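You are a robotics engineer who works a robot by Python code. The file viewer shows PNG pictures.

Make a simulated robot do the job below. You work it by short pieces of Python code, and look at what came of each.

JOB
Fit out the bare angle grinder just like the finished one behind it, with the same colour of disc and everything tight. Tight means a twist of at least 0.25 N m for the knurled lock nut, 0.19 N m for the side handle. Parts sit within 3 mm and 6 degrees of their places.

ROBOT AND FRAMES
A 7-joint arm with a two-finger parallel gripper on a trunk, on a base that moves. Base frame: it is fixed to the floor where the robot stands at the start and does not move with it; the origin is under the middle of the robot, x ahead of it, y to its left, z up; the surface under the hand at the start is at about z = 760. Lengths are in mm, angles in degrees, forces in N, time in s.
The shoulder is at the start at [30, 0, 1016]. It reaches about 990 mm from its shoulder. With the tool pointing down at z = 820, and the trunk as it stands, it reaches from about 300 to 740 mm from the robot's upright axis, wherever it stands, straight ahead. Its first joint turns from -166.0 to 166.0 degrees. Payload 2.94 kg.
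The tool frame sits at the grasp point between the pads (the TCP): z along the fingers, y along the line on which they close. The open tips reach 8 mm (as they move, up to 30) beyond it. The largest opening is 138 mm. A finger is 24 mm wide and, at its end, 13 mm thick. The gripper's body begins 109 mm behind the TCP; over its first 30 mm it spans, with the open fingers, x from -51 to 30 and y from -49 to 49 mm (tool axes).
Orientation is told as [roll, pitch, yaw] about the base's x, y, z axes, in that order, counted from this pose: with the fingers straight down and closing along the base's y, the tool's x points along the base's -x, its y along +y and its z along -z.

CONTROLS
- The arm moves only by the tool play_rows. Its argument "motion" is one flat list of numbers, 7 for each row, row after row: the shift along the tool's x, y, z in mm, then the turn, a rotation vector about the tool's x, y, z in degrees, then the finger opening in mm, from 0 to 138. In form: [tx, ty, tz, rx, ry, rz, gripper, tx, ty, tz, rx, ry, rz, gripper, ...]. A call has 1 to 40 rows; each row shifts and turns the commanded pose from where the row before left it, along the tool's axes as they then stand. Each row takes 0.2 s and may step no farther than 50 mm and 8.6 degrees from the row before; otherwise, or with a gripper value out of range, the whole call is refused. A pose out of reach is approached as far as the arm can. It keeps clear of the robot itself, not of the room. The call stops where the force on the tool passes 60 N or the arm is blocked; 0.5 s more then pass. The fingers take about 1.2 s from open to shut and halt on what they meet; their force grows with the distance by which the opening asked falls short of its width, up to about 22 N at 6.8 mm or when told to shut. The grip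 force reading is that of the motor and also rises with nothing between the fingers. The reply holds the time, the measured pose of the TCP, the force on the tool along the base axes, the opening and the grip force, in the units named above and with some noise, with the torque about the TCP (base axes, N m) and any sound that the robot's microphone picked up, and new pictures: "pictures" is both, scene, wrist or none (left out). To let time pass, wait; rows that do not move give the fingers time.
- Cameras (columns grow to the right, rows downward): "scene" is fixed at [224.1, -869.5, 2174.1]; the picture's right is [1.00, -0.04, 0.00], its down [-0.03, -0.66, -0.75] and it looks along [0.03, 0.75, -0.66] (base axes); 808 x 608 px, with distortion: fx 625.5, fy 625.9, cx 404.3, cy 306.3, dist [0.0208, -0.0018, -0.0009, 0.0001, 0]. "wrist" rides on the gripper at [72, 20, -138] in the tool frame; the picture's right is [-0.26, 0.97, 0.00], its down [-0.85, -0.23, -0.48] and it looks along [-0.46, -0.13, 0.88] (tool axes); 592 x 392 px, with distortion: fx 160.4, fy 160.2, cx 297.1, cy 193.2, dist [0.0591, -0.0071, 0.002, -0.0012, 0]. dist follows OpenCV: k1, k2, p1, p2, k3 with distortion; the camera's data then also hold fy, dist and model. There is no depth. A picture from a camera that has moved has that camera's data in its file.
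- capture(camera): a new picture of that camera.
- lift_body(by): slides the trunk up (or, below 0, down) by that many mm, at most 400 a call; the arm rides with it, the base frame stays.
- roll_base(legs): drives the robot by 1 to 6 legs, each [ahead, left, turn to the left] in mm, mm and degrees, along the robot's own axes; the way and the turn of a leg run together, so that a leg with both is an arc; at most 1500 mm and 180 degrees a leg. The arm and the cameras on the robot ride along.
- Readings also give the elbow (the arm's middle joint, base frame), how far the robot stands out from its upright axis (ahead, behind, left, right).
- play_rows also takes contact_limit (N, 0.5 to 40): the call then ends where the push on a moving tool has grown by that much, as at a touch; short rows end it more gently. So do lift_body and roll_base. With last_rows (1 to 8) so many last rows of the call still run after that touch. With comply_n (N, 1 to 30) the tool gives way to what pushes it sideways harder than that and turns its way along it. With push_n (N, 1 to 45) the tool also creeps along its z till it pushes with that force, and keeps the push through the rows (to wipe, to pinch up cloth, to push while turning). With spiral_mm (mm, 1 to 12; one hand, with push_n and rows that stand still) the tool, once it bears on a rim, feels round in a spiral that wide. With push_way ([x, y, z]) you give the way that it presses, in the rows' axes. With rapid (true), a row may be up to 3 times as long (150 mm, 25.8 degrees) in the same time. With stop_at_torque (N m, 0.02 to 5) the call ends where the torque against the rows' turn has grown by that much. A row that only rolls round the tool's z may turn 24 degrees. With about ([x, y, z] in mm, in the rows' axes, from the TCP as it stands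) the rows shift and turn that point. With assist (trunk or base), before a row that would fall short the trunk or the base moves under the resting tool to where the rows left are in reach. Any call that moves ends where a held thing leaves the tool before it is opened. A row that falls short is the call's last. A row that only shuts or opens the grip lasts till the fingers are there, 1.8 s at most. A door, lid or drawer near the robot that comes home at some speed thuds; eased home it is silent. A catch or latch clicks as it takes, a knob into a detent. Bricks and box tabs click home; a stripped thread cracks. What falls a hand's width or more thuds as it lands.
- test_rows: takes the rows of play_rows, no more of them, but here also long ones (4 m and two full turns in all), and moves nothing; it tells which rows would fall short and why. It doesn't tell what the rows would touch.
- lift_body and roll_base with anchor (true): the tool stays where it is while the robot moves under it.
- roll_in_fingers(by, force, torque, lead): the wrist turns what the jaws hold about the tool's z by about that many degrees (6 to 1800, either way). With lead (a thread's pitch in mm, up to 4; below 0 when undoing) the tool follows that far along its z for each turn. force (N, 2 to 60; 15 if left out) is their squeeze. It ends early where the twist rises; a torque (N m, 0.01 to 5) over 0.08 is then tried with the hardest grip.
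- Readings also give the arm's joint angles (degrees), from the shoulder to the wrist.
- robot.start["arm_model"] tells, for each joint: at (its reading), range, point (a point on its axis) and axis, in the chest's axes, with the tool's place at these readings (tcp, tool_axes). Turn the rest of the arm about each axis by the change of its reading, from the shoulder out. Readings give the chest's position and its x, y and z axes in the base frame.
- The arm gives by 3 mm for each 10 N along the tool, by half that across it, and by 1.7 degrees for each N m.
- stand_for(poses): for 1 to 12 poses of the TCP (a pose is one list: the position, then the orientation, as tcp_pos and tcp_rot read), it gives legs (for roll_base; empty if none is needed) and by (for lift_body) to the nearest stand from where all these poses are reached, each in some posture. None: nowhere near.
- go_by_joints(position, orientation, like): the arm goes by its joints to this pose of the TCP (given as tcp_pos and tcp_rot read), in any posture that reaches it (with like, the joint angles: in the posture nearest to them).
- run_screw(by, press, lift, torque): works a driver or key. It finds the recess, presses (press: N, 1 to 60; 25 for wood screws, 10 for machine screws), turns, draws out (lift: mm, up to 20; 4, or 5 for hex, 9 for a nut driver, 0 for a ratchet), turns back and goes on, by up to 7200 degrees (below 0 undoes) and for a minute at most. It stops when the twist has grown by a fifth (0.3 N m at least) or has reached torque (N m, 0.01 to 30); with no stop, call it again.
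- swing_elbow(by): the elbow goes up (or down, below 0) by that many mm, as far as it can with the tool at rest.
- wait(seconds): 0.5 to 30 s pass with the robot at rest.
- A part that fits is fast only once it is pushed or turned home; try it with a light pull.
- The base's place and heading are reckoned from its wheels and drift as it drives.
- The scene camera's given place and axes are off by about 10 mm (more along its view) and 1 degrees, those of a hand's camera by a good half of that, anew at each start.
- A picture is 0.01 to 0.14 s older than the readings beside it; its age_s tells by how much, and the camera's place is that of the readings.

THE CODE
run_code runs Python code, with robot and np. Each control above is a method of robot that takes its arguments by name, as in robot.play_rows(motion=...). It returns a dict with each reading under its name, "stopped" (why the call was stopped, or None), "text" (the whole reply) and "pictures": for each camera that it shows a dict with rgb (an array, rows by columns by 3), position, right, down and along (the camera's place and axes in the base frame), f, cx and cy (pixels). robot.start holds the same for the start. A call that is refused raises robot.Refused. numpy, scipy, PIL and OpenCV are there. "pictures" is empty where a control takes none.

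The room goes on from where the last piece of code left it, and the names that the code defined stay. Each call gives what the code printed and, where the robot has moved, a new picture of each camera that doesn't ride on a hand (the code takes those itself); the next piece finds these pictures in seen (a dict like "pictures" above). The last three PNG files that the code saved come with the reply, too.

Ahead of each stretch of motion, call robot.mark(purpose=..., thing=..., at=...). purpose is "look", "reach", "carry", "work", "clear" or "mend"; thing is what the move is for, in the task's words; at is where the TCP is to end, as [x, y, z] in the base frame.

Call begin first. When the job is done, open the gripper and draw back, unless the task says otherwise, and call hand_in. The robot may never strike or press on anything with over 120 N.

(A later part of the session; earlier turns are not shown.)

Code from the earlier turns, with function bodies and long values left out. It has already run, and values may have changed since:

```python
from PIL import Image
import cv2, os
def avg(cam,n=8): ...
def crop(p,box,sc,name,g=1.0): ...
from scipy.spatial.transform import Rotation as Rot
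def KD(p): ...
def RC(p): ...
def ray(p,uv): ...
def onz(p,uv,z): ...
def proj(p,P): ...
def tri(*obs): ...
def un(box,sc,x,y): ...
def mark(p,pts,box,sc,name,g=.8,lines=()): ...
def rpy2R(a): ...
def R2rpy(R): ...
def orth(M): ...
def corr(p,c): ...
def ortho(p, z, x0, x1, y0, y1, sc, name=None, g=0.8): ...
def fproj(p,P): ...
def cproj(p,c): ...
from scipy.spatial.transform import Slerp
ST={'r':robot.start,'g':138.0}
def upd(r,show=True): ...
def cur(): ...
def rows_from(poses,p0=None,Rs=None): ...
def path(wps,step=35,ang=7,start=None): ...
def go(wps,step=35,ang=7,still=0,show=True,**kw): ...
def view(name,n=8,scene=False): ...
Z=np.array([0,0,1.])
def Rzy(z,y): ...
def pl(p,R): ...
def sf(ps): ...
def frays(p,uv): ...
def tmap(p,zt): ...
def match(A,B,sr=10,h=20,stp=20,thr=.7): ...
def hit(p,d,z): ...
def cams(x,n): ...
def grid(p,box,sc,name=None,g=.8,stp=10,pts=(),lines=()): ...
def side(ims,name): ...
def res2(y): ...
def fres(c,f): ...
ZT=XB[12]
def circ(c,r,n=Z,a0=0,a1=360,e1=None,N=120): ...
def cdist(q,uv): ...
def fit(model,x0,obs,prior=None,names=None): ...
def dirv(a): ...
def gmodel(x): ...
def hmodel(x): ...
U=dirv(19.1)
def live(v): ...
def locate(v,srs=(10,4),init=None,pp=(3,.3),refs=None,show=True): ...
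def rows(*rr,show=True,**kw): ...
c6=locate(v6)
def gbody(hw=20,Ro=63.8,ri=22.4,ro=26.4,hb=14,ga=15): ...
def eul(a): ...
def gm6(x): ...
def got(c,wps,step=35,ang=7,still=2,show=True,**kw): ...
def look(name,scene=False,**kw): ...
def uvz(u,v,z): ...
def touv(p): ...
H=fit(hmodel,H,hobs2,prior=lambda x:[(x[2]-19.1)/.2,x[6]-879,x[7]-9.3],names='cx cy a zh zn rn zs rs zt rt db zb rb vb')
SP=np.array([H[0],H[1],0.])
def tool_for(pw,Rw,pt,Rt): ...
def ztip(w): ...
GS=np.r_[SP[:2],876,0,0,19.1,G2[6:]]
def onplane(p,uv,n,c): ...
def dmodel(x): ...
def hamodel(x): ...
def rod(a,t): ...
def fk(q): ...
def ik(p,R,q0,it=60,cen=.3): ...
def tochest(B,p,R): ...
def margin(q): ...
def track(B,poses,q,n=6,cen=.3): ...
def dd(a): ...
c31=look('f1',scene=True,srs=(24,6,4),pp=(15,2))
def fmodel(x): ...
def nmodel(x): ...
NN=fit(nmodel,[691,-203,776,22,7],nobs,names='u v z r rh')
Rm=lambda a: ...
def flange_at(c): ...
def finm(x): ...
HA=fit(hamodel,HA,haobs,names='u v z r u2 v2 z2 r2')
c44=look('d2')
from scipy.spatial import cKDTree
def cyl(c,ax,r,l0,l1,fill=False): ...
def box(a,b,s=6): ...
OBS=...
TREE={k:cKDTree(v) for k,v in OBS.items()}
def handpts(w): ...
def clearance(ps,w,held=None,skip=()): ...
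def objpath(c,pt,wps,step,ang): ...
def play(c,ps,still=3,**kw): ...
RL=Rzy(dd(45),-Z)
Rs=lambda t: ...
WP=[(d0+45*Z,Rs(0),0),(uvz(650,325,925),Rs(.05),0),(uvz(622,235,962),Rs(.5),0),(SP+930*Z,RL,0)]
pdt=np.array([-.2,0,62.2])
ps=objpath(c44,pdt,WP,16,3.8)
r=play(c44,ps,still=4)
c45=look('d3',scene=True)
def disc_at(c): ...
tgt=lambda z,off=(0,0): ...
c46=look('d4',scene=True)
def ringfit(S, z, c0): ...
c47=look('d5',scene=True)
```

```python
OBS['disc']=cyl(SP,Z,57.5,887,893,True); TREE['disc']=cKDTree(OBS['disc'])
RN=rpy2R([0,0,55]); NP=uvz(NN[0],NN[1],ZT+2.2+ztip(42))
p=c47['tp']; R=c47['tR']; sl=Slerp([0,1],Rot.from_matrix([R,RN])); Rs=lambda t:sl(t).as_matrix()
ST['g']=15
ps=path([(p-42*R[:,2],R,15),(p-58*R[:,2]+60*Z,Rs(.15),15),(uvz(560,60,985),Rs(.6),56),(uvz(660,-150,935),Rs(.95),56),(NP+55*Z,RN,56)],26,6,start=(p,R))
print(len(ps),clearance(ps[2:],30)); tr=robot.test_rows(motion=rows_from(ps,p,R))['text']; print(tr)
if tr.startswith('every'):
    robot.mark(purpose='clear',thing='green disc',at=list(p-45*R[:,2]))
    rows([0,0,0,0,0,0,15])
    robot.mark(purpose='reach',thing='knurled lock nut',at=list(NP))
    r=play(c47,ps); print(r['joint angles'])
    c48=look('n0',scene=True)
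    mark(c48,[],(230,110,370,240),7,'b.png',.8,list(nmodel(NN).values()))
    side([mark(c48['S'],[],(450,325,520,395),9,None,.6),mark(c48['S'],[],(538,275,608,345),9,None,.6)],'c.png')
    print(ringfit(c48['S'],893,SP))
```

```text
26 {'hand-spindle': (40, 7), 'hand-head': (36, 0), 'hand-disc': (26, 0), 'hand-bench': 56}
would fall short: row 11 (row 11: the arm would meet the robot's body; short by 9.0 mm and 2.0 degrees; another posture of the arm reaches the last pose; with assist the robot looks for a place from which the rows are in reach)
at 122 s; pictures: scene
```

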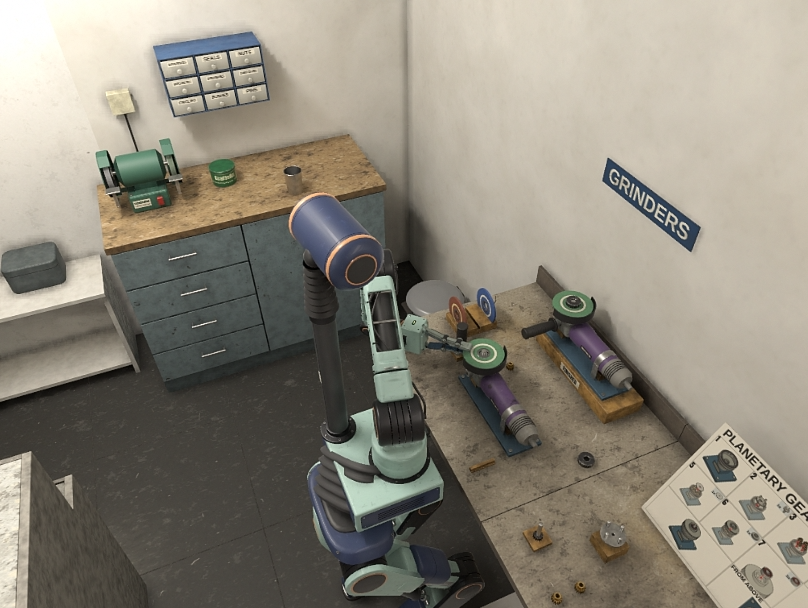

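```python
ST['g']=15
for mid,t in (((590,110,975),.65),((600,130,975),.75),((620,130,975),.8)):
    ps=path([(p-42*R[:,2],R,15),(p-50*R[:,2]+55*Z,Rs(.2),15),(uvz(*mid),Rs(t),56),(uvz(675,-150,930),Rs(.97),56),(NP+55*Z,RN,56)],26,6,start=(p,R))
    cl=clearance(ps[2:],30); print(len(ps),cl); tr=robot.test_rows(motion=rows_from(ps,p,R))['text']; print(tr)
    if tr.startswith('every'): break
if tr.startswith('every') and min(v[0] if isinstance(v,tuple) else v for v in cl.values())>15:
    robot.mark(purpose='clear',thing='green disc',at=list(p-45*R[:,2]))
    rows([0,0,0,0,0,0,15])
    robot.mark(purpose='reach',thing='knurled lock nut',at=list(NP))
    r=play(c47,ps); print(r['joint angles'])
    c48=look('n0',scene=True)
    mark(c48,[],(230,110,370,240),7,'b.png',.8,list(nmodel(NN).values()))
    side([mark(c48['S'],[],(450,325,520,395),9,None,.6),mark(c48['S'],[],(538,275,608,345),9,None,.6)],'c.png')
    print(ringfit(c48['S'],893,SP))
```

```text
27 {'hand-guard': (36, 11), 'hand-spindle': (27, 8), 'hand-head': (31, 0), 'hand-disc': (23, 0), 'hand-bench': 56}
every row is in reach
t 122.4 pos [433.4, 337.1, 887.9] rot [-90.0, 0.0, 64.3] F [0.5, 0.0, -0.6] M [0.0, 0.03, 0.0] w 14.8 gf 0.0 stop None {'mean force': [-0.11, 0.47, 0.27], "joints allow a turn about the tool's z of": [110.0, -250.0]}
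t 128.5 pos [719.8, 35.5, 842.5] rot [0.5, -0.3, 55.2] F [-0.3, 1.3, 0.4] M [-0.02, -0.01, 0.0] w 55.7 gf 0.0 stop None {'mean force': [0.25, 0.17, -0.29], "joints allow a turn about the tool's z of": [270.0, -170.0]}
[-0.9, 29.0, -21.9, 104.0, 14.3, 50.0, -63.6]
n0 n 1820 rms 0.39 tool [715.96  33.53 842.74] [ 0.51 -0.23 55.08] minus reading [-3.84 -1.97  0.24] [-0.05  0.05 -0.12]
[  0.   1. 893.]
at 129 s; pictures: scene, b.png, c.png
```

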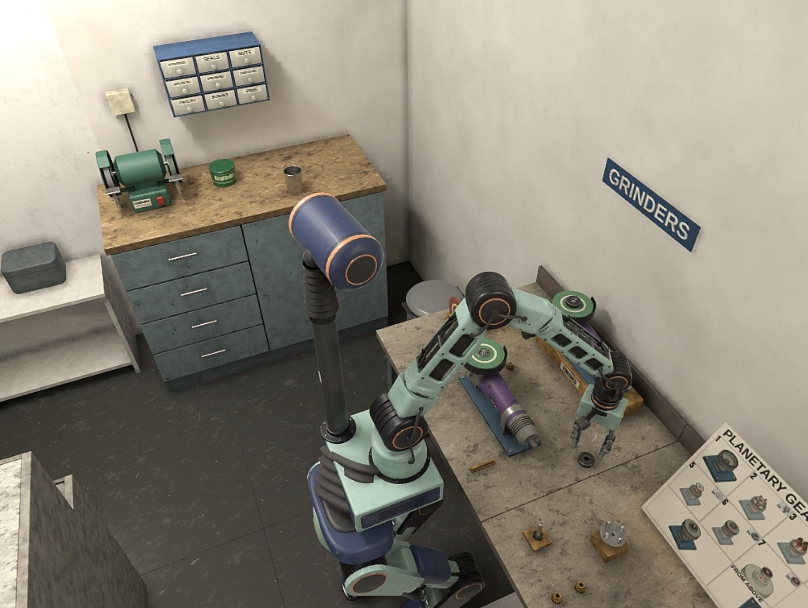

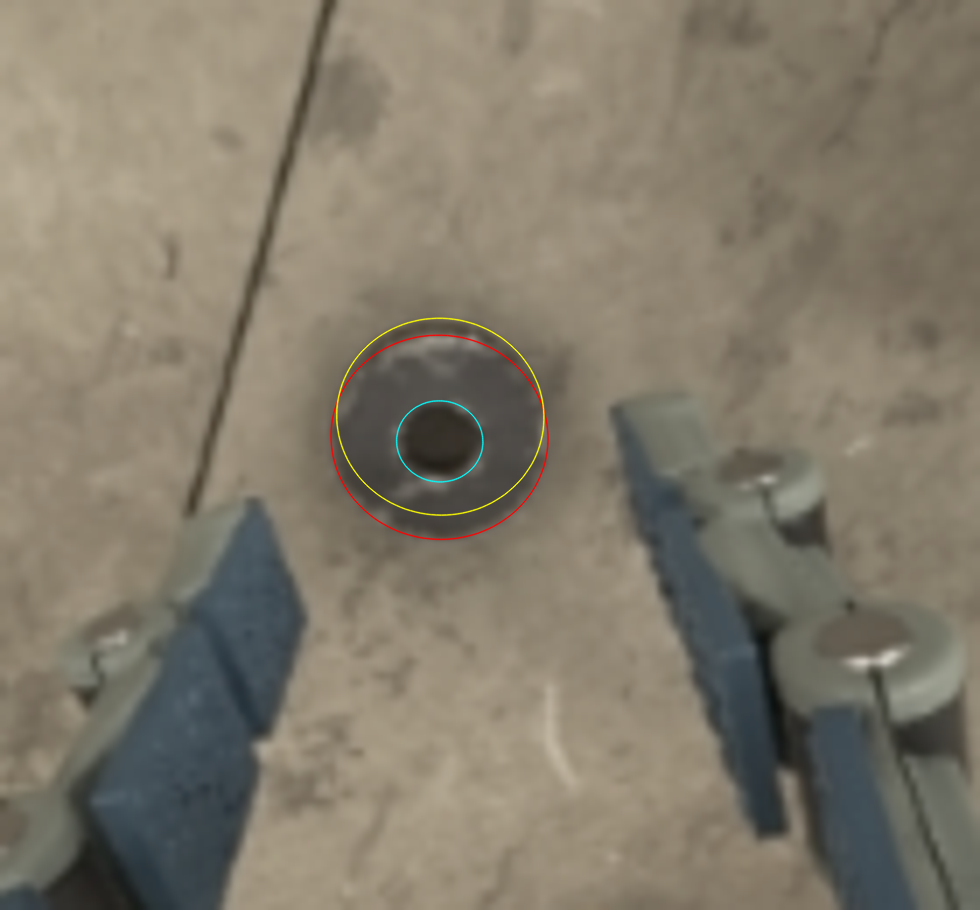

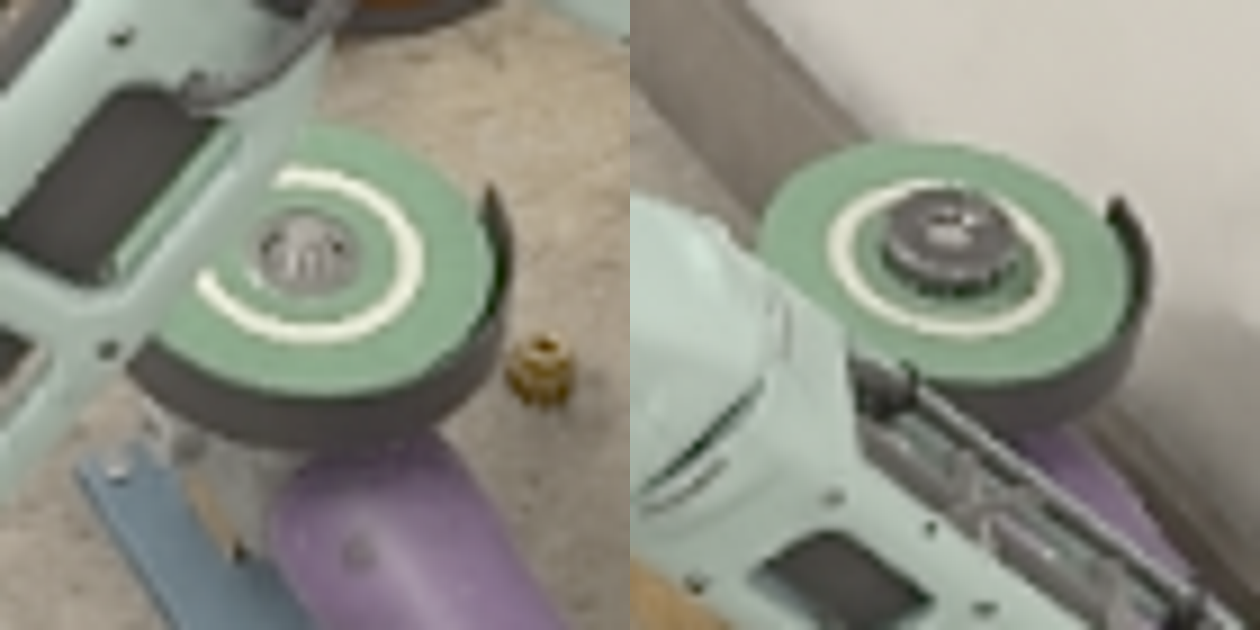

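```python
NP=uvz(NN[0],NN[1],ZT+3+ztip(42))
got(c48,[(NP+18*Z,RN,52),(NP+.5*Z,RN,52)],step=11,still=3)
c49=look('n1'); e=c49['tR'].T@(NP-c49['tp']); print(e)
rv=np.degrees(Rot.from_matrix(c49['tR'].T@RN).as_rotvec())
if np.abs(e).max()<4:
    rows([*e,*rv,47],[0,0,0,0,0,0,47],[0,0,0,0,0,0,0],*[[0,0,0,0,0,0,0]]*2)
    c50=look('n2'); print(c50['tR'].T@(NP-c50['tp']))
    mark(c50,[],(255,145,335,225),10,'b.png',.7,list(nmodel(NN).values()))
```

```text
t 130.4 pos [723.7, 35.0, 794.5] rot [-0.1, -0.1, 54.9] F [0.4, 0.9, -0.3] M [0.02, 0.0, -0.03] w 51.7 gf 0.1 stop None {'mean force': [-0.22, -0.22, -0.02], "joints allow a turn about the tool's z of": [270.0, -170.0]}
n1 n 1559 rms 0.4 tool [719.49  32.77 794.82] [-0.14 -0.04 54.55] minus reading [-4.21 -2.23  0.32] [-0.07 -0.   -0.35]
[-0.41  0.06  0.93]
t 131.7 pos [723.0, 34.5, 794.5] rot [0.1, 0.1, 55.4] F [1.0, 0.2, 0.0] M [0.02, 0.03, 0.04] w 40.9 gf 22.0 stop None {'mean force': [0.0, 0.02, 0.18], "joints allow a turn about the tool's z of": [270.0, -170.0]}
n2 n 1505 rms 0.38 tool [719.61  33.87 794.04] [ 0.12  0.14 55.07] minus reading [-3.39 -0.63 -0.46] [-0.02  0.04 -0.33]
[ 0.56 -0.48  0.15]
at 132 s; pictures: scene, b.png
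```

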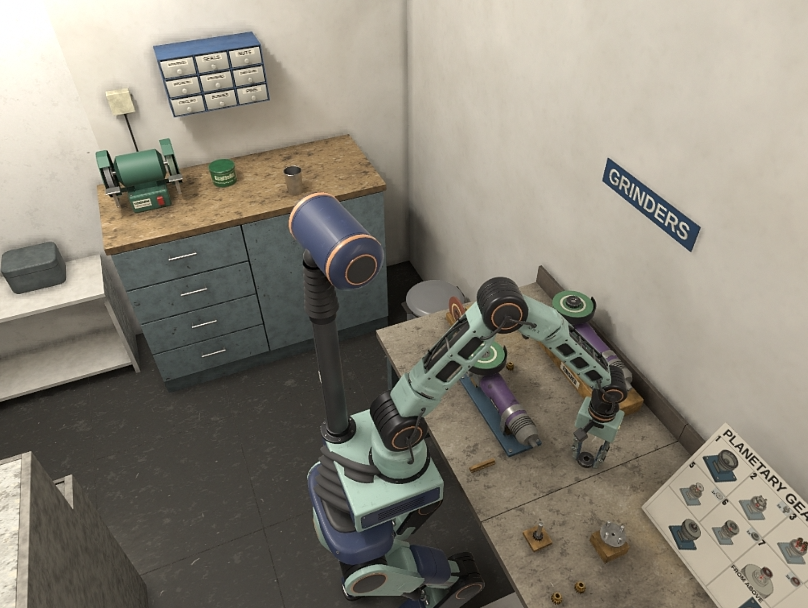

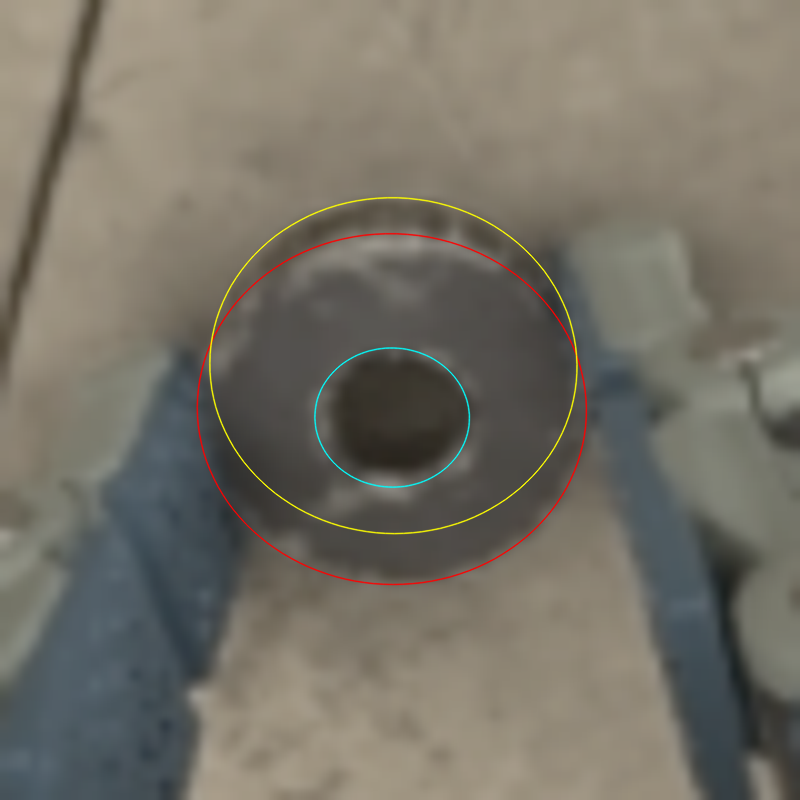

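```python
pnt=c50['tR'].T@(uvz(NN[0],NN[1],ZT)-c50['tp']); pnt[1]=-.2; print(pnt)
RN2=rpy2R([0,0,65]); nt=lambda z:SP+z*Z-RN2@pnt
robot.mark(purpose='carry',thing='knurled lock nut',at=list(nt(903)))
got(c50,[(c50['tp']+25*Z,RN,0),(uvz(668,-90,885),rpy2R([0,0,58]),0),(uvz(615,45,946),rpy2R([0,0,62]),0),(nt(915)+[-2.5,0,0],RN2,0)],step=20,still=4)
c51=look('n3',scene=True); print('nut bottom',c51['tp']+c51['tR']@pnt-SP, ST['r']['joint angles'])
def nut_at(c):
    p=c['tp']+c['tR']@pnt; n=-c['tR'][:,2]; return [circ(p+11.7*n,21,n),circ(p,21,n)]
mark(c51,[],(225,100,365,240),7,'a.png',.8,[circ(SP+893*Z,57.5),circ(SP+893*Z,36.4),hmodel(H)['top']]+nut_at(c51));
```

```text
[ 0.48 -0.2  31.65]
t 137.2 pos [488.1, 306.8, 946.3] rot [-0.2, 0.0, 65.4] F [0.5, 0.3, -1.6] M [0.04, -0.03, -0.03] w 40.9 gf 22.0 stop None {'mean force': [0.16, -0.08, -1.28], "joints allow a turn about the tool's z of": [190.0, -160.0]}
n3 n 3006 rms 0.36 tool [487.2  305.61 945.95] [-0.21 -0.05 65.14] minus reading [-0.9  -1.19 -0.35] [ 0.04 -0.03 -0.26]
nut bottom [ -1.28  -2.45 914.3 ] [-36.7, 6.2, -6.0, 115.1, 0.5, 58.7, -15.2]
at 137 s; pictures: scene, a.png
```

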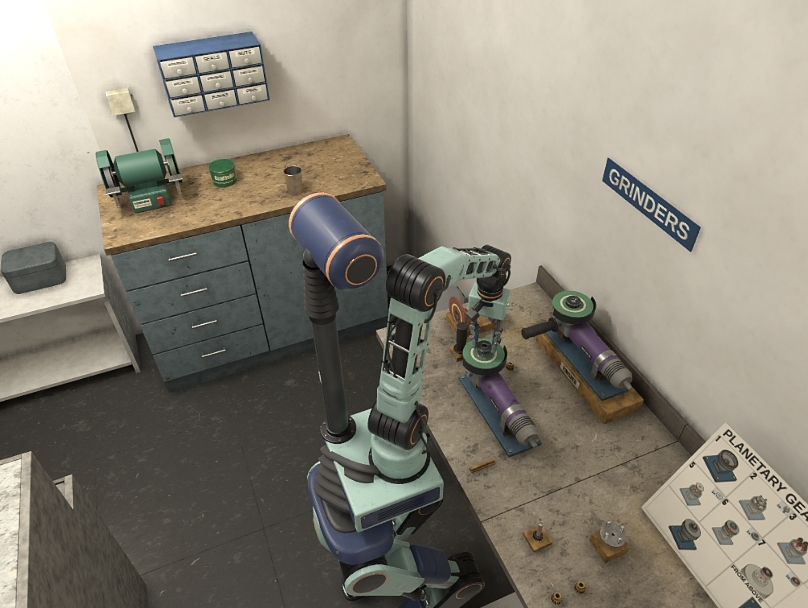

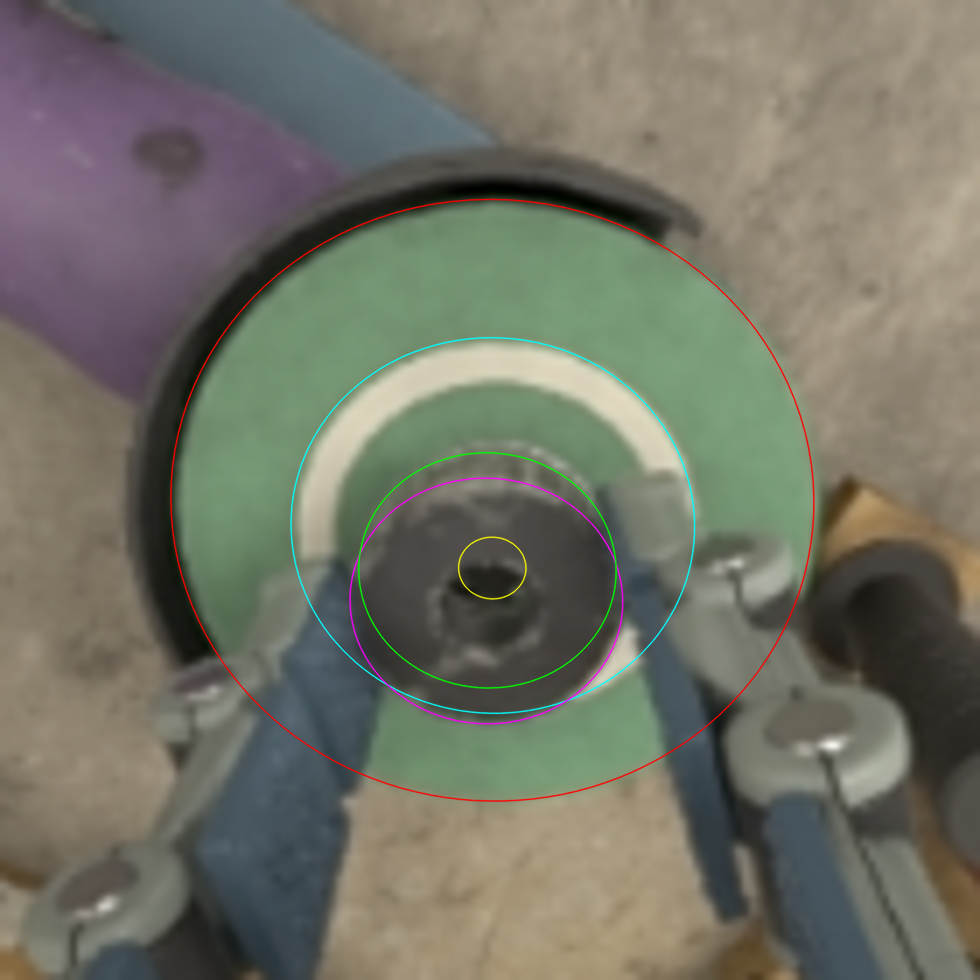

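```python
off=np.array([.3,.3,0])
got(c51,[(nt(908)+off,RN2,0)],step=3,still=3)
c52=look('n4'); print('nut bottom',c52['tp']+c52['tR']@pnt-SP)
got(c52,[(nt(906)+off,RN2,0),(nt(896)+off,RN2,0)],step=1,still=0,contact_limit=5)
upd(robot.wait(seconds=.5))
c53=look('n5'); print('nut bottom',c53['tp']+c53['tR']@pnt-SP)
mark(c53,[],(245,130,345,230),9,'a.png',.7,[circ(SP+892.5*Z,36.2),hmodel(H)['top']]+nut_at(c53));
```

```text
t 138.7 pos [490.9, 311.6, 938.4] rot [0.3, 0.2, 65.3] F [0.4, -0.6, -2.0] M [0.0, -0.04, -0.02] w 40.9 gf 21.6 stop None {'mean force': [0.11, 0.14, -1.25], "joints allow a turn about the tool's z of": [190.0, -160.0]}
n4 n 2863 rms 0.37 tool [488.66 309.21 939.16] [ 0.29  0.21 65.1 ] minus reading [-2.24 -2.39  0.76] [-0.01 -0.01 -0.2 ]
nut bottom [ -0.12   1.13 907.51]
t 141.7 pos [489.9, 310.4, 931.7] rot [-0.1, 0.0, 65.4] F [0.5, -0.3, -0.2] M [0.02, 0.04, 0.01] w 40.9 gf 21.9 stop stopped in row 12: the force on the tool changed by as much as was asked; the commanded pose now lies on the row's line, as far along as the tool got {"joints allow a turn about the tool's z of": [190.0, -160.0], 'stopped in row 12': "the force on the tool changed by as much as was asked; the commanded pose now lies on the row's line, as far along as the tool got"}
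t 142.2 pos [489.9, 310.4, 931.7] rot [-0.1, 0.1, 65.4] F [0.1, -0.5, 0.3] M [0.04, 0.01, 0.01] w 40.9 gf 22.1 stop None {'mean force': [0.23, 0.09, 0.22]}
n5 n 2749 rms 0.36 tool [488.63 308.54 931.64] [-0.12  0.01 65.12] minus reading [-1.27 -1.86 -0.06] [ 0.07 -0.05 -0.28]
nut bottom [  0.1    0.47 899.99]
at 142 s; pictures: scene, a.png
```

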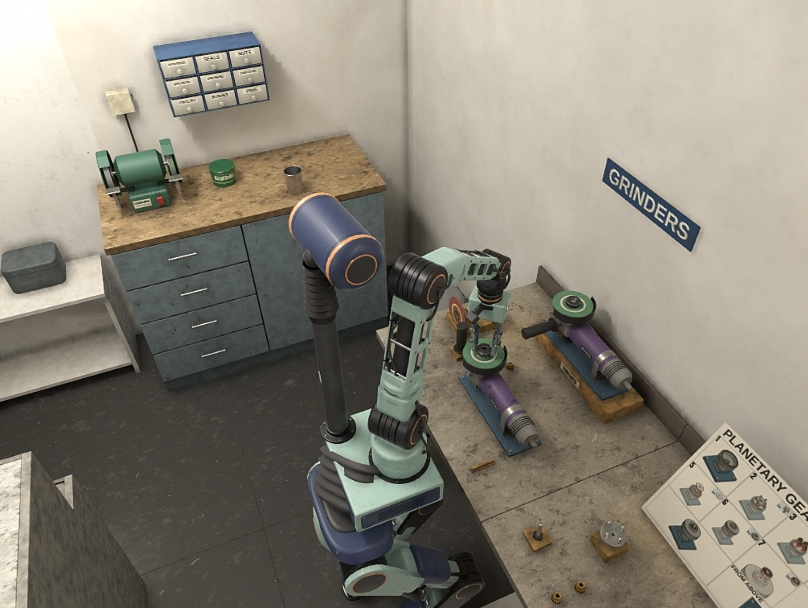

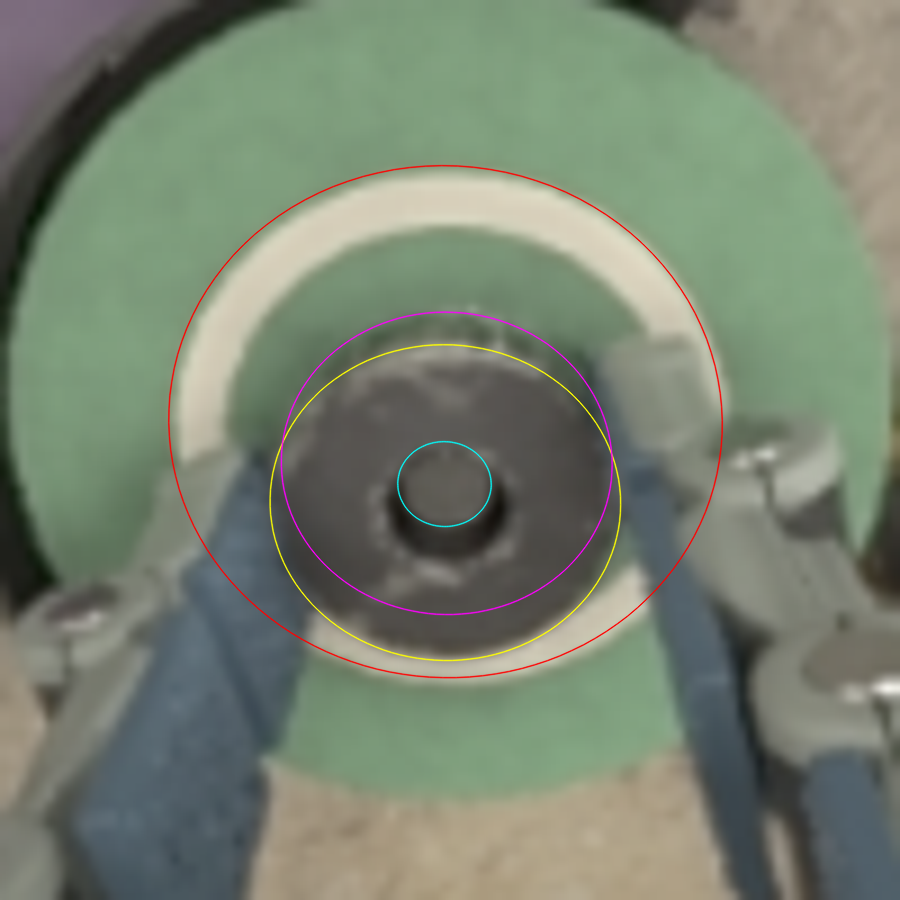

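```python
robot.mark(purpose='work',thing='knurled lock nut',at=list(nt(892.5)))
r=rows([0,0,0,0,0,0,0],[0,0,0,0,0,7,0],*[[0,0,0,0,0,15,0]]*11,[0,0,0,0,0,7,0],push_n=4,stop_at_torque=0.25)
upd(robot.wait(seconds=.5))
c54=look('n6'); print('nut bottom',c54['tp']+c54['tR']@pnt-SP)
mark(c54,[],(245,130,345,230),9,'a.png',.7,[circ(SP+892.5*Z,36.2),hmodel(H)['top']]+nut_at(c54));
```

```text
t 145.4 pos [490.4, 308.4, 931.3] rot [0.0, 0.1, -114.0] F [-0.4, -1.0, 2.7] M [-0.04, -0.03, 0.03] w 40.9 gf 21.9 stop None {"joints allow a turn about the tool's z of": [10.0, -340.0]}
t 145.9 pos [490.4, 308.4, 931.3] rot [0.0, 0.1, -114.0] F [0.4, -0.1, 2.6] M [0.01, 0.01, 0.05] w 40.9 gf 21.8 stop None {'mean force': [0.05, 0.14, 2.86]}
n6 n 2821 rms 0.34 tool [488.49 306.84 930.56] [   0.02    0.06 -114.26] minus reading [-1.91 -1.56 -0.74] [-0.05 -0.   -0.26]
nut bottom [ -0.04  -0.14 898.91]
at 146 s; pictures: scene, a.png
```

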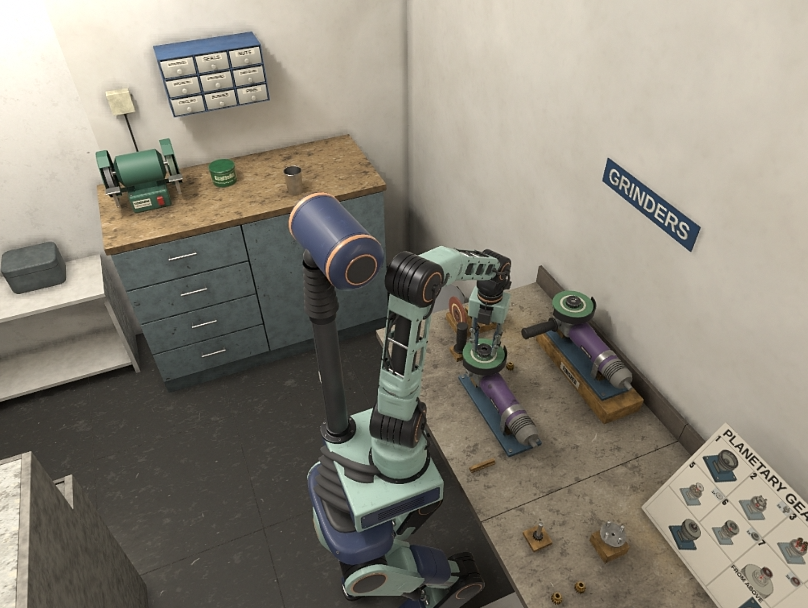

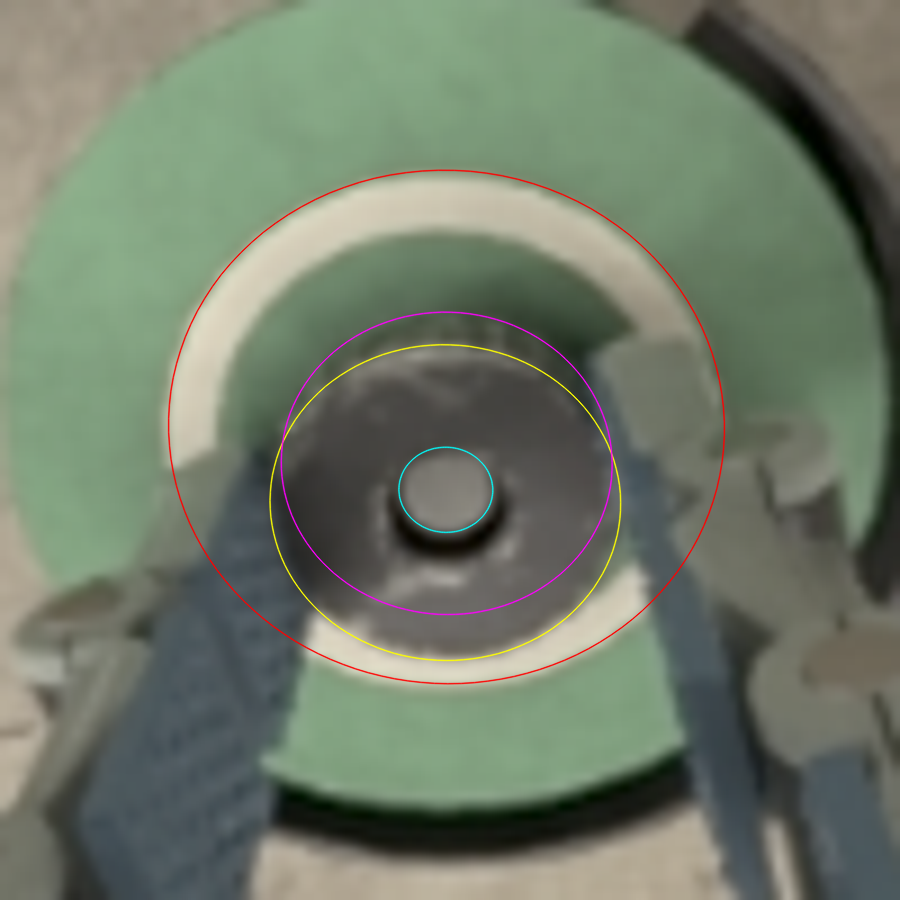

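```python
def turnrows(a,g,lead=0,mx=22,xy=(0,0),dz=0):
    n=int(np.ceil(abs(a)/mx))+1; w=np.ones(n); w[0]=w[-1]=.5; w/=w.sum(); out=[]; acc=0
    for k in w:
        c_,s_=np.cos(np.radians(acc)),np.sin(np.radians(acc))
        out.append([k*(c_*xy[0]+s_*xy[1]),k*(-s_*xy[0]+c_*xy[1]),k*(a/360*lead+dz),0,0,k*a,g]); acc+=k*a
    return out
for i in range(2):
    rows([0,0,-.8 if i==0 else 0,0,0,0,50],[0,0,0,0,0,0,50],*turnrows(-320,50),[0,0,0,0,0,0,0])
    r=rows(*turnrows(315,0,2),stop_at_torque=0.2)
    c55=look('n7%d'%i); print('nut bottom',c55['tp']+c55['tR']@pnt-SP)
    if r['stopped']: break
mark(c55,[],(245,130,345,230),9,'a.png',.7,[circ(SP+892.5*Z,36.2),hmodel(H)['top']]+nut_at(c55));
```

```text
t 151.0 pos [490.6, 308.5, 931.4] rot [-0.1, 0.3, -153.7] F [-0.5, 0.4, 0.8] M [0.04, -0.01, -0.02] w 41.6 gf 21.8 stop None {"joints allow a turn about the tool's z of": [330.0, -20.0]}
t 154.6 pos [490.5, 310.1, 928.6] rot [-0.1, 0.2, -109.0] F [0.5, -0.2, 1.1] M [0.02, -0.05, 0.04] w 41.6 gf 21.8 stop None {"joints allow a turn about the tool's z of": [20.0, -330.0]}
n70 n 3080 rms 0.35 tool [488.7  307.01 928.95] [  -0.11    0.14 -109.19] minus reading [-1.8  -3.09  0.35] [-0.05  0.03 -0.19]
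nut bottom [  0.07   0.1  897.3 ]
t 159.8 pos [490.5, 309.9, 928.6] rot [-0.2, 0.2, -148.9] F [0.6, 0.7, 0.3] M [0.01, 0.03, -0.05] w 42.0 gf 22.0 stop None {"joints allow a turn about the tool's z of": [340.0, -10.0]}
t 163.4 pos [489.3, 309.5, 926.5] rot [-0.1, 0.2, -103.8] F [0.1, 0.8, -0.4] M [-0.05, 0.03, 0.03] w 41.6 gf 21.8 stop None {"joints allow a turn about the tool's z of": [20.0, -330.0]}
n71 n 3096 rms 0.35 tool [488.72 306.91 927.19] [  -0.1     0.13 -103.9 ] minus reading [-0.58 -2.59  0.69] [-0.06  0.02 -0.1 ]
nut bottom [  0.04  -0.01 895.54]
at 163 s; pictures: scene, a.png
```

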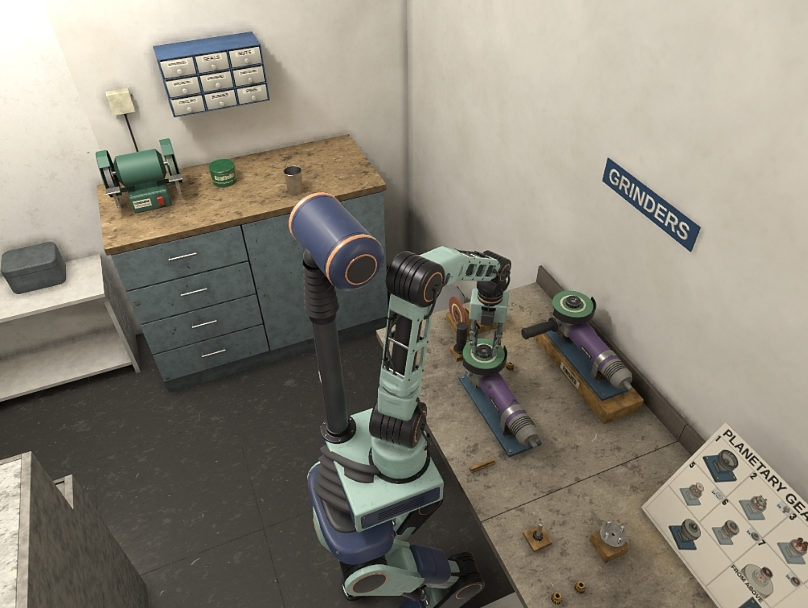

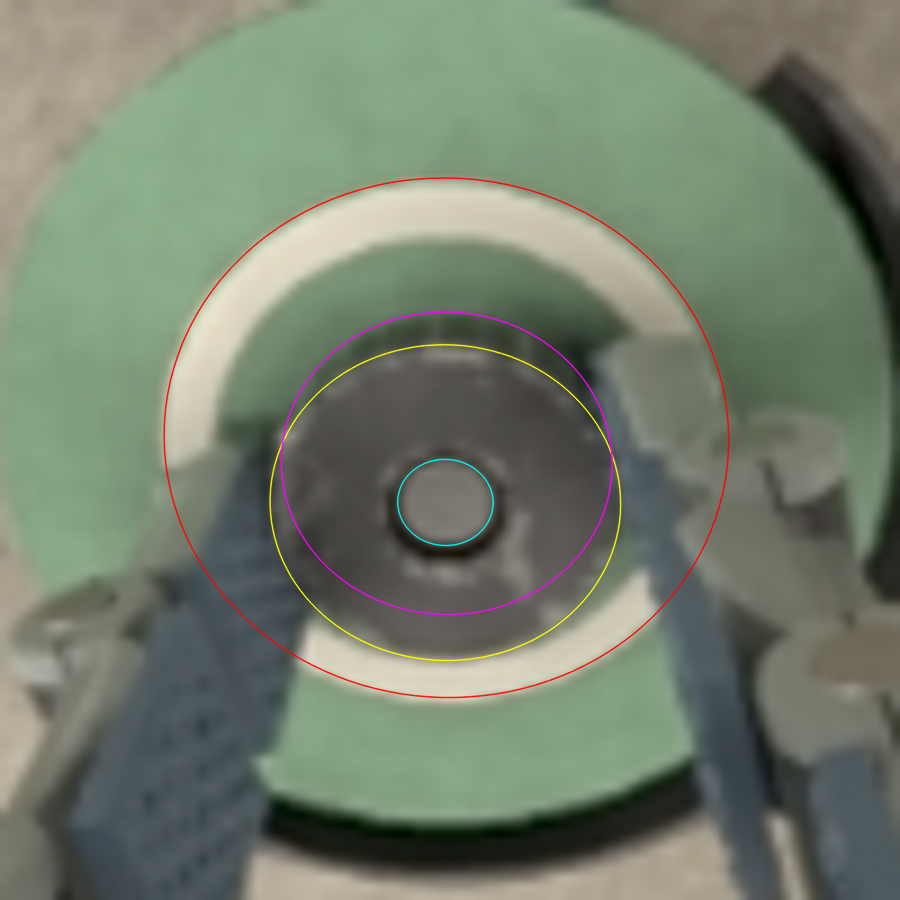

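```python
for i,mx in enumerate((18,9,9)):
    rows([0,0,0,0,0,0,50],*turnrows(-315,50),[0,0,0,0,0,0,0])
    r=rows(*turnrows(315,0,2,mx),stop_at_torque=0.15)
    c56=look('n8%d'%i); nb=c56['tp']+c56['tR']@pnt-SP; print('nut bottom',nb)
    if r['stopped'] or nb[2]<891: break
for i in range(3): upd(robot.wait(seconds=.5))
mark(c56,[],(245,130,345,230),9,'a.png',.7,[circ(SP+892.5*Z,36.2),hmodel(H)['top']]+nut_at(c56));
```

```text
t 168.1 pos [489.0, 309.3, 926.7] rot [0.2, 0.0, -149.1] F [0.2, 0.0, 0.0] M [0.02, 0.02, -0.01] w 41.3 gf 21.6 stop None {"joints allow a turn about the tool's z of": [340.0, -10.0]}
t 172.2 pos [490.1, 310.9, 924.8] rot [0.1, 0.1, -73.7] F [-0.7, -0.2, 0.1] M [-0.03, 0.18, -0.38] w 40.8 gf 21.6 stop stopped in row 19: the torque grew by the amount asked; the commanded pose is now the measured one {"joints allow a turn about the tool's z of": [50.0, -300.0], 'stopped in row 19': 'the torque grew by the amount asked; the commanded pose is now the measured one'}
n80 n 2338 rms 0.41 tool [488.96 307.04 925.65] [  0.06   0.02 -73.89] minus reading [-1.14 -3.86  0.85] [-0.09  0.01 -0.19]
nut bottom [  0.1   -0.05 894.  ]
t 172.7 pos [490.1, 310.9, 924.8] rot [0.1, 0.0, -73.3] F [-0.6, 2.2, -0.6] M [0.11, -0.13, -0.4] w 40.8 gf 21.6 stop None {'mean force': [-0.89, 1.16, 0.02]}
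t 173.2 pos [490.1, 310.9, 924.8] rot [0.1, 0.0, -73.3] F [-0.8, 0.9, -0.5] M [-0.08, 0.3, -0.24] w 40.8 gf 22.2 stop None {'mean force': [-0.84, 1.02, 0.36]}
t 173.7 pos [490.1, 310.9, 924.8] rot [0.0, 0.0, -73.2] F [-0.9, 1.6, 1.4] M [0.06, -0.01, -0.13] w 40.8 gf 22.1 stop None {'mean force': [-0.72, 1.38, 0.37]}
at 174 s; pictures: scene, a.png
```

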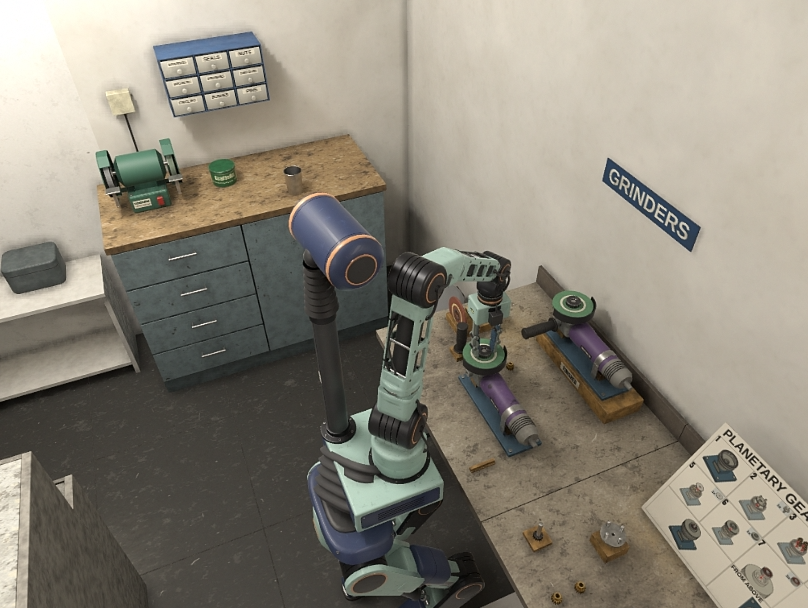

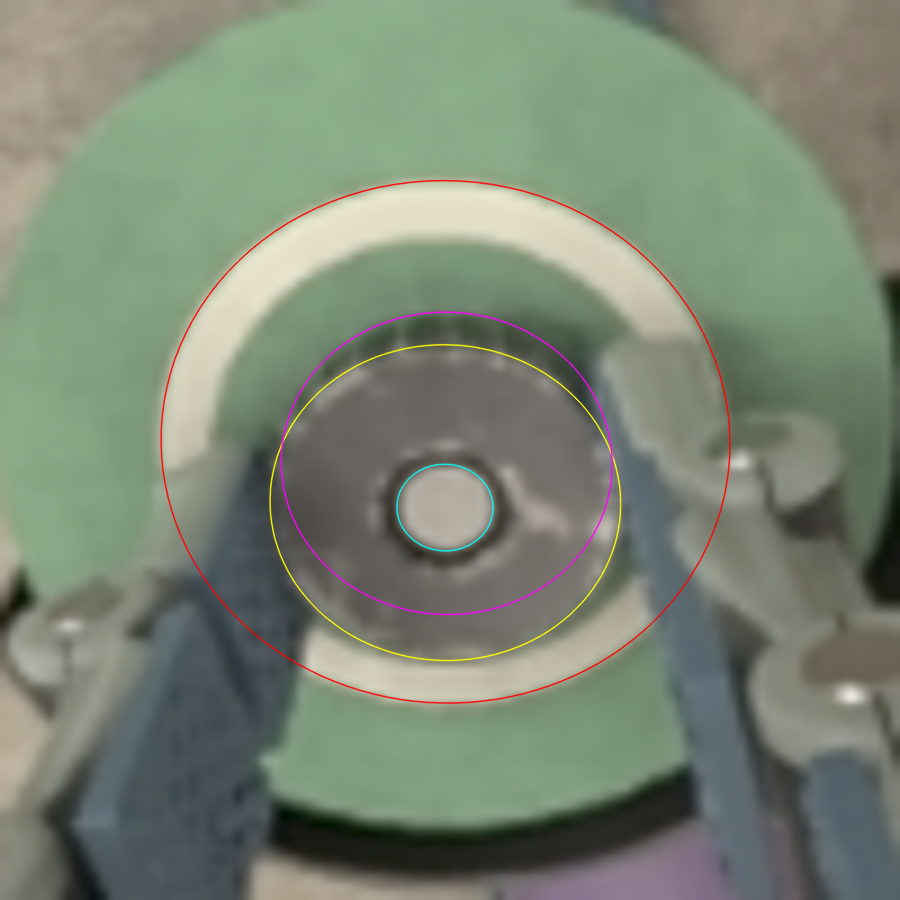

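```python
r=upd(robot.roll_in_fingers(by=45,force=22,torque=0.38,lead=2)); print(r['text'])
c57=look('n9',scene=True); print(c57['tp']+c57['tR']@pnt-SP)
def topview(c,z,h=30,sc=10):
    return ortho(c,z,SP[0]-h,SP[0]+h,SP[1]-h,SP[1]+h,sc,None,.7)
side([topview(c56,905),topview(c57,905)],'a.png')
```

```text
t 182.4 pos [490.1, 310.9, 924.7] rot [0.1, -0.1, -75.5] F [0.0, -0.2, -0.1] M [0.02, 0.0, 0.02] w 61.3 gf 0.0 stop the twist at the wrist rose to the torque asked for {'mean force': [-0.02, 0.21, -0.26], 'fingers rolled': 1.0, 'strokes': 2}
time: 182.4
tcp_pos: [490.1, 310.9, 924.7]
tcp_rot: [0.1, -0.1, -75.5]
force: [0.0, -0.2, -0.1]
mean force: [-0.02, 0.21, -0.26]
torque: [0.02, 0.0, 0.02]
grip_width: 61.3
gripper_force: 0.0
joint angles: [-40.7, 8.3, -10.2, 116.3, 1.6, 55.5, 124.7]
elbow: [286.5, 78.0, 1367.7]
trunk travel left (down, up): [-236.0, 218.0]
robot x, y, heading: [214.7, -3.6, 19.7]
stands out: [420.0, 283.0, 299.0, 283.0]
chest position: [212.3, -4.3, 1015.5]
chest axes: [[0.9421, 0.3354, 0.0], [-0.3354, 0.9421, 0.0], [0.0, 0.0, 1.0]]
fingers rolled: 1.0
strokes: 2
stopped: the twist at the wrist rose to the torque asked for
n9 n 2273 rms 0.43 tool [488.91 306.98 925.52] [  0.11  -0.14 -75.7 ] minus reading [-1.19 -3.92  0.82] [-0.03 -0.02 -0.2 ]
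[  0.11  -0.18 893.87]
at 182 s; pictures: scene, a.png
```

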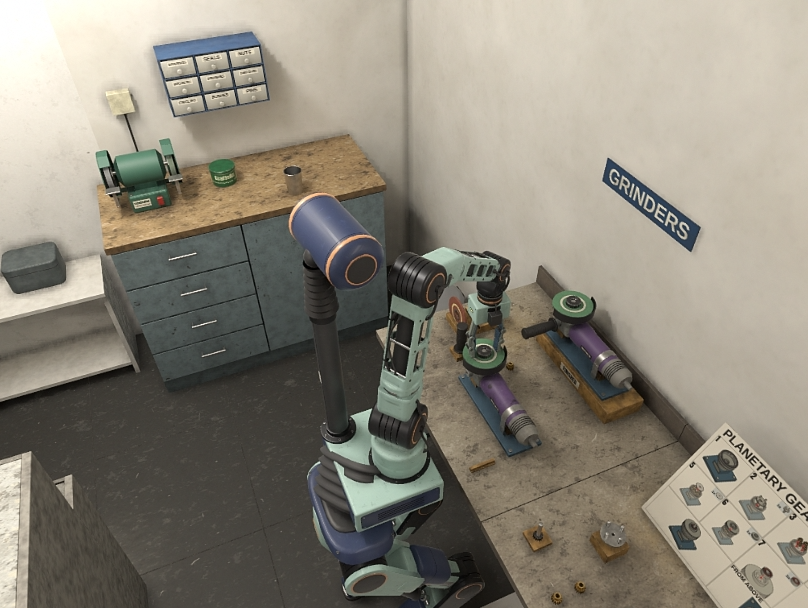

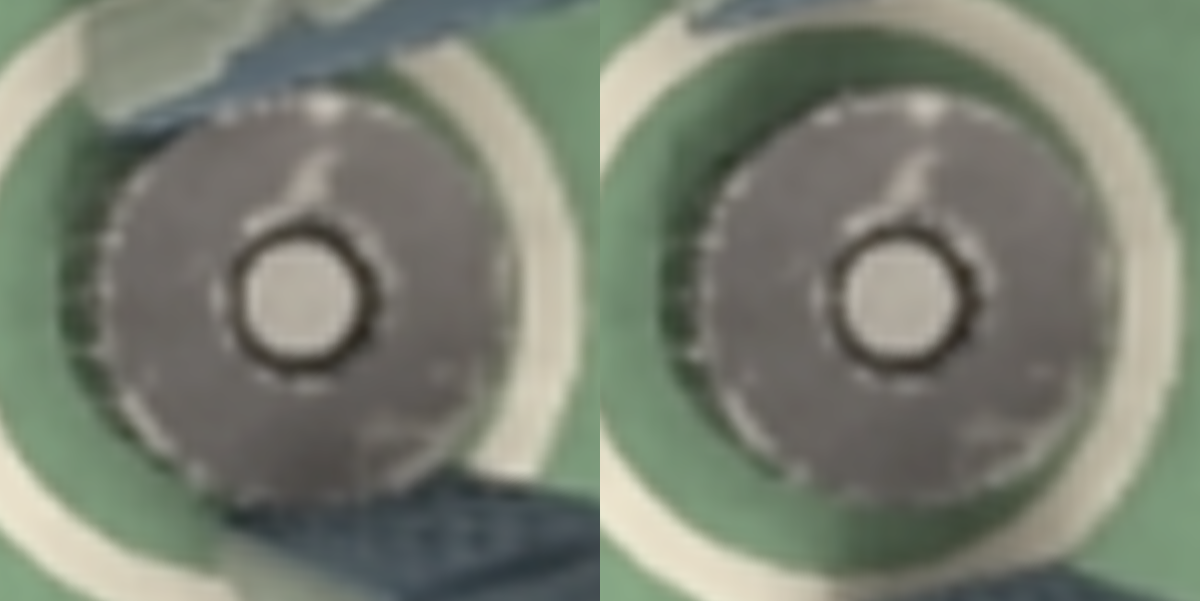

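```python
def planeview(c,o,ex,ey,xr,yr,sc,g=.6):
    xs=np.arange(xr[0],xr[1],1/sc); ys=np.arange(yr[1],yr[0],-1/sc); X,Y=np.meshgrid(xs,ys)
    uv=fproj(c,o+X.reshape(-1,1)*ex+Y.reshape(-1,1)*ey).reshape(X.shape+(2,)).astype(np.float32)
    im=cv2.remap((255*(c['rgb']/255.)**g).astype(np.uint8),uv[...,0],uv[...,1],cv2.INTER_CUBIC)
    for x in range(-(-xr[0]//5)*5,xr[1],5):
        for y in range(-(-yr[0]//10)*10,yr[1],10):
            cv2.circle(im,(int((x-xr[0])*sc),int((yr[1]-y)*sc)),1,(255,0,0) if x%15 else (255,255,0),-1)
    for y in range(-(-yr[0]//10)*10,yr[1],10): cv2.putText(im,str(y),(0,int((yr[1]-y)*sc)+4),0,.4,(255,255,0),1,cv2.LINE_AA)
    return im
HP=uvz(HA[0],HA[1],0); ims=[]
for c in (c45,c47,c6):
    w=HP-c['position']; w[2]=0; w/=np.linalg.norm(w); ims.append(planeview(c,HP,np.cross(w,Z),Z,(-32,32),(755,895),7))
side(ims,'a.png')
o=uvz(856,160.2,884.1); w=o-c31['position']; w-=U*(w@U); w/=np.linalg.norm(w)
Image.fromarray(planeview(c31,o,np.cross(w,-U),-U,(-35,35),(20,160),7)).save('b.png')
```

```text
at 182 s; pictures: a.png, b.png
```

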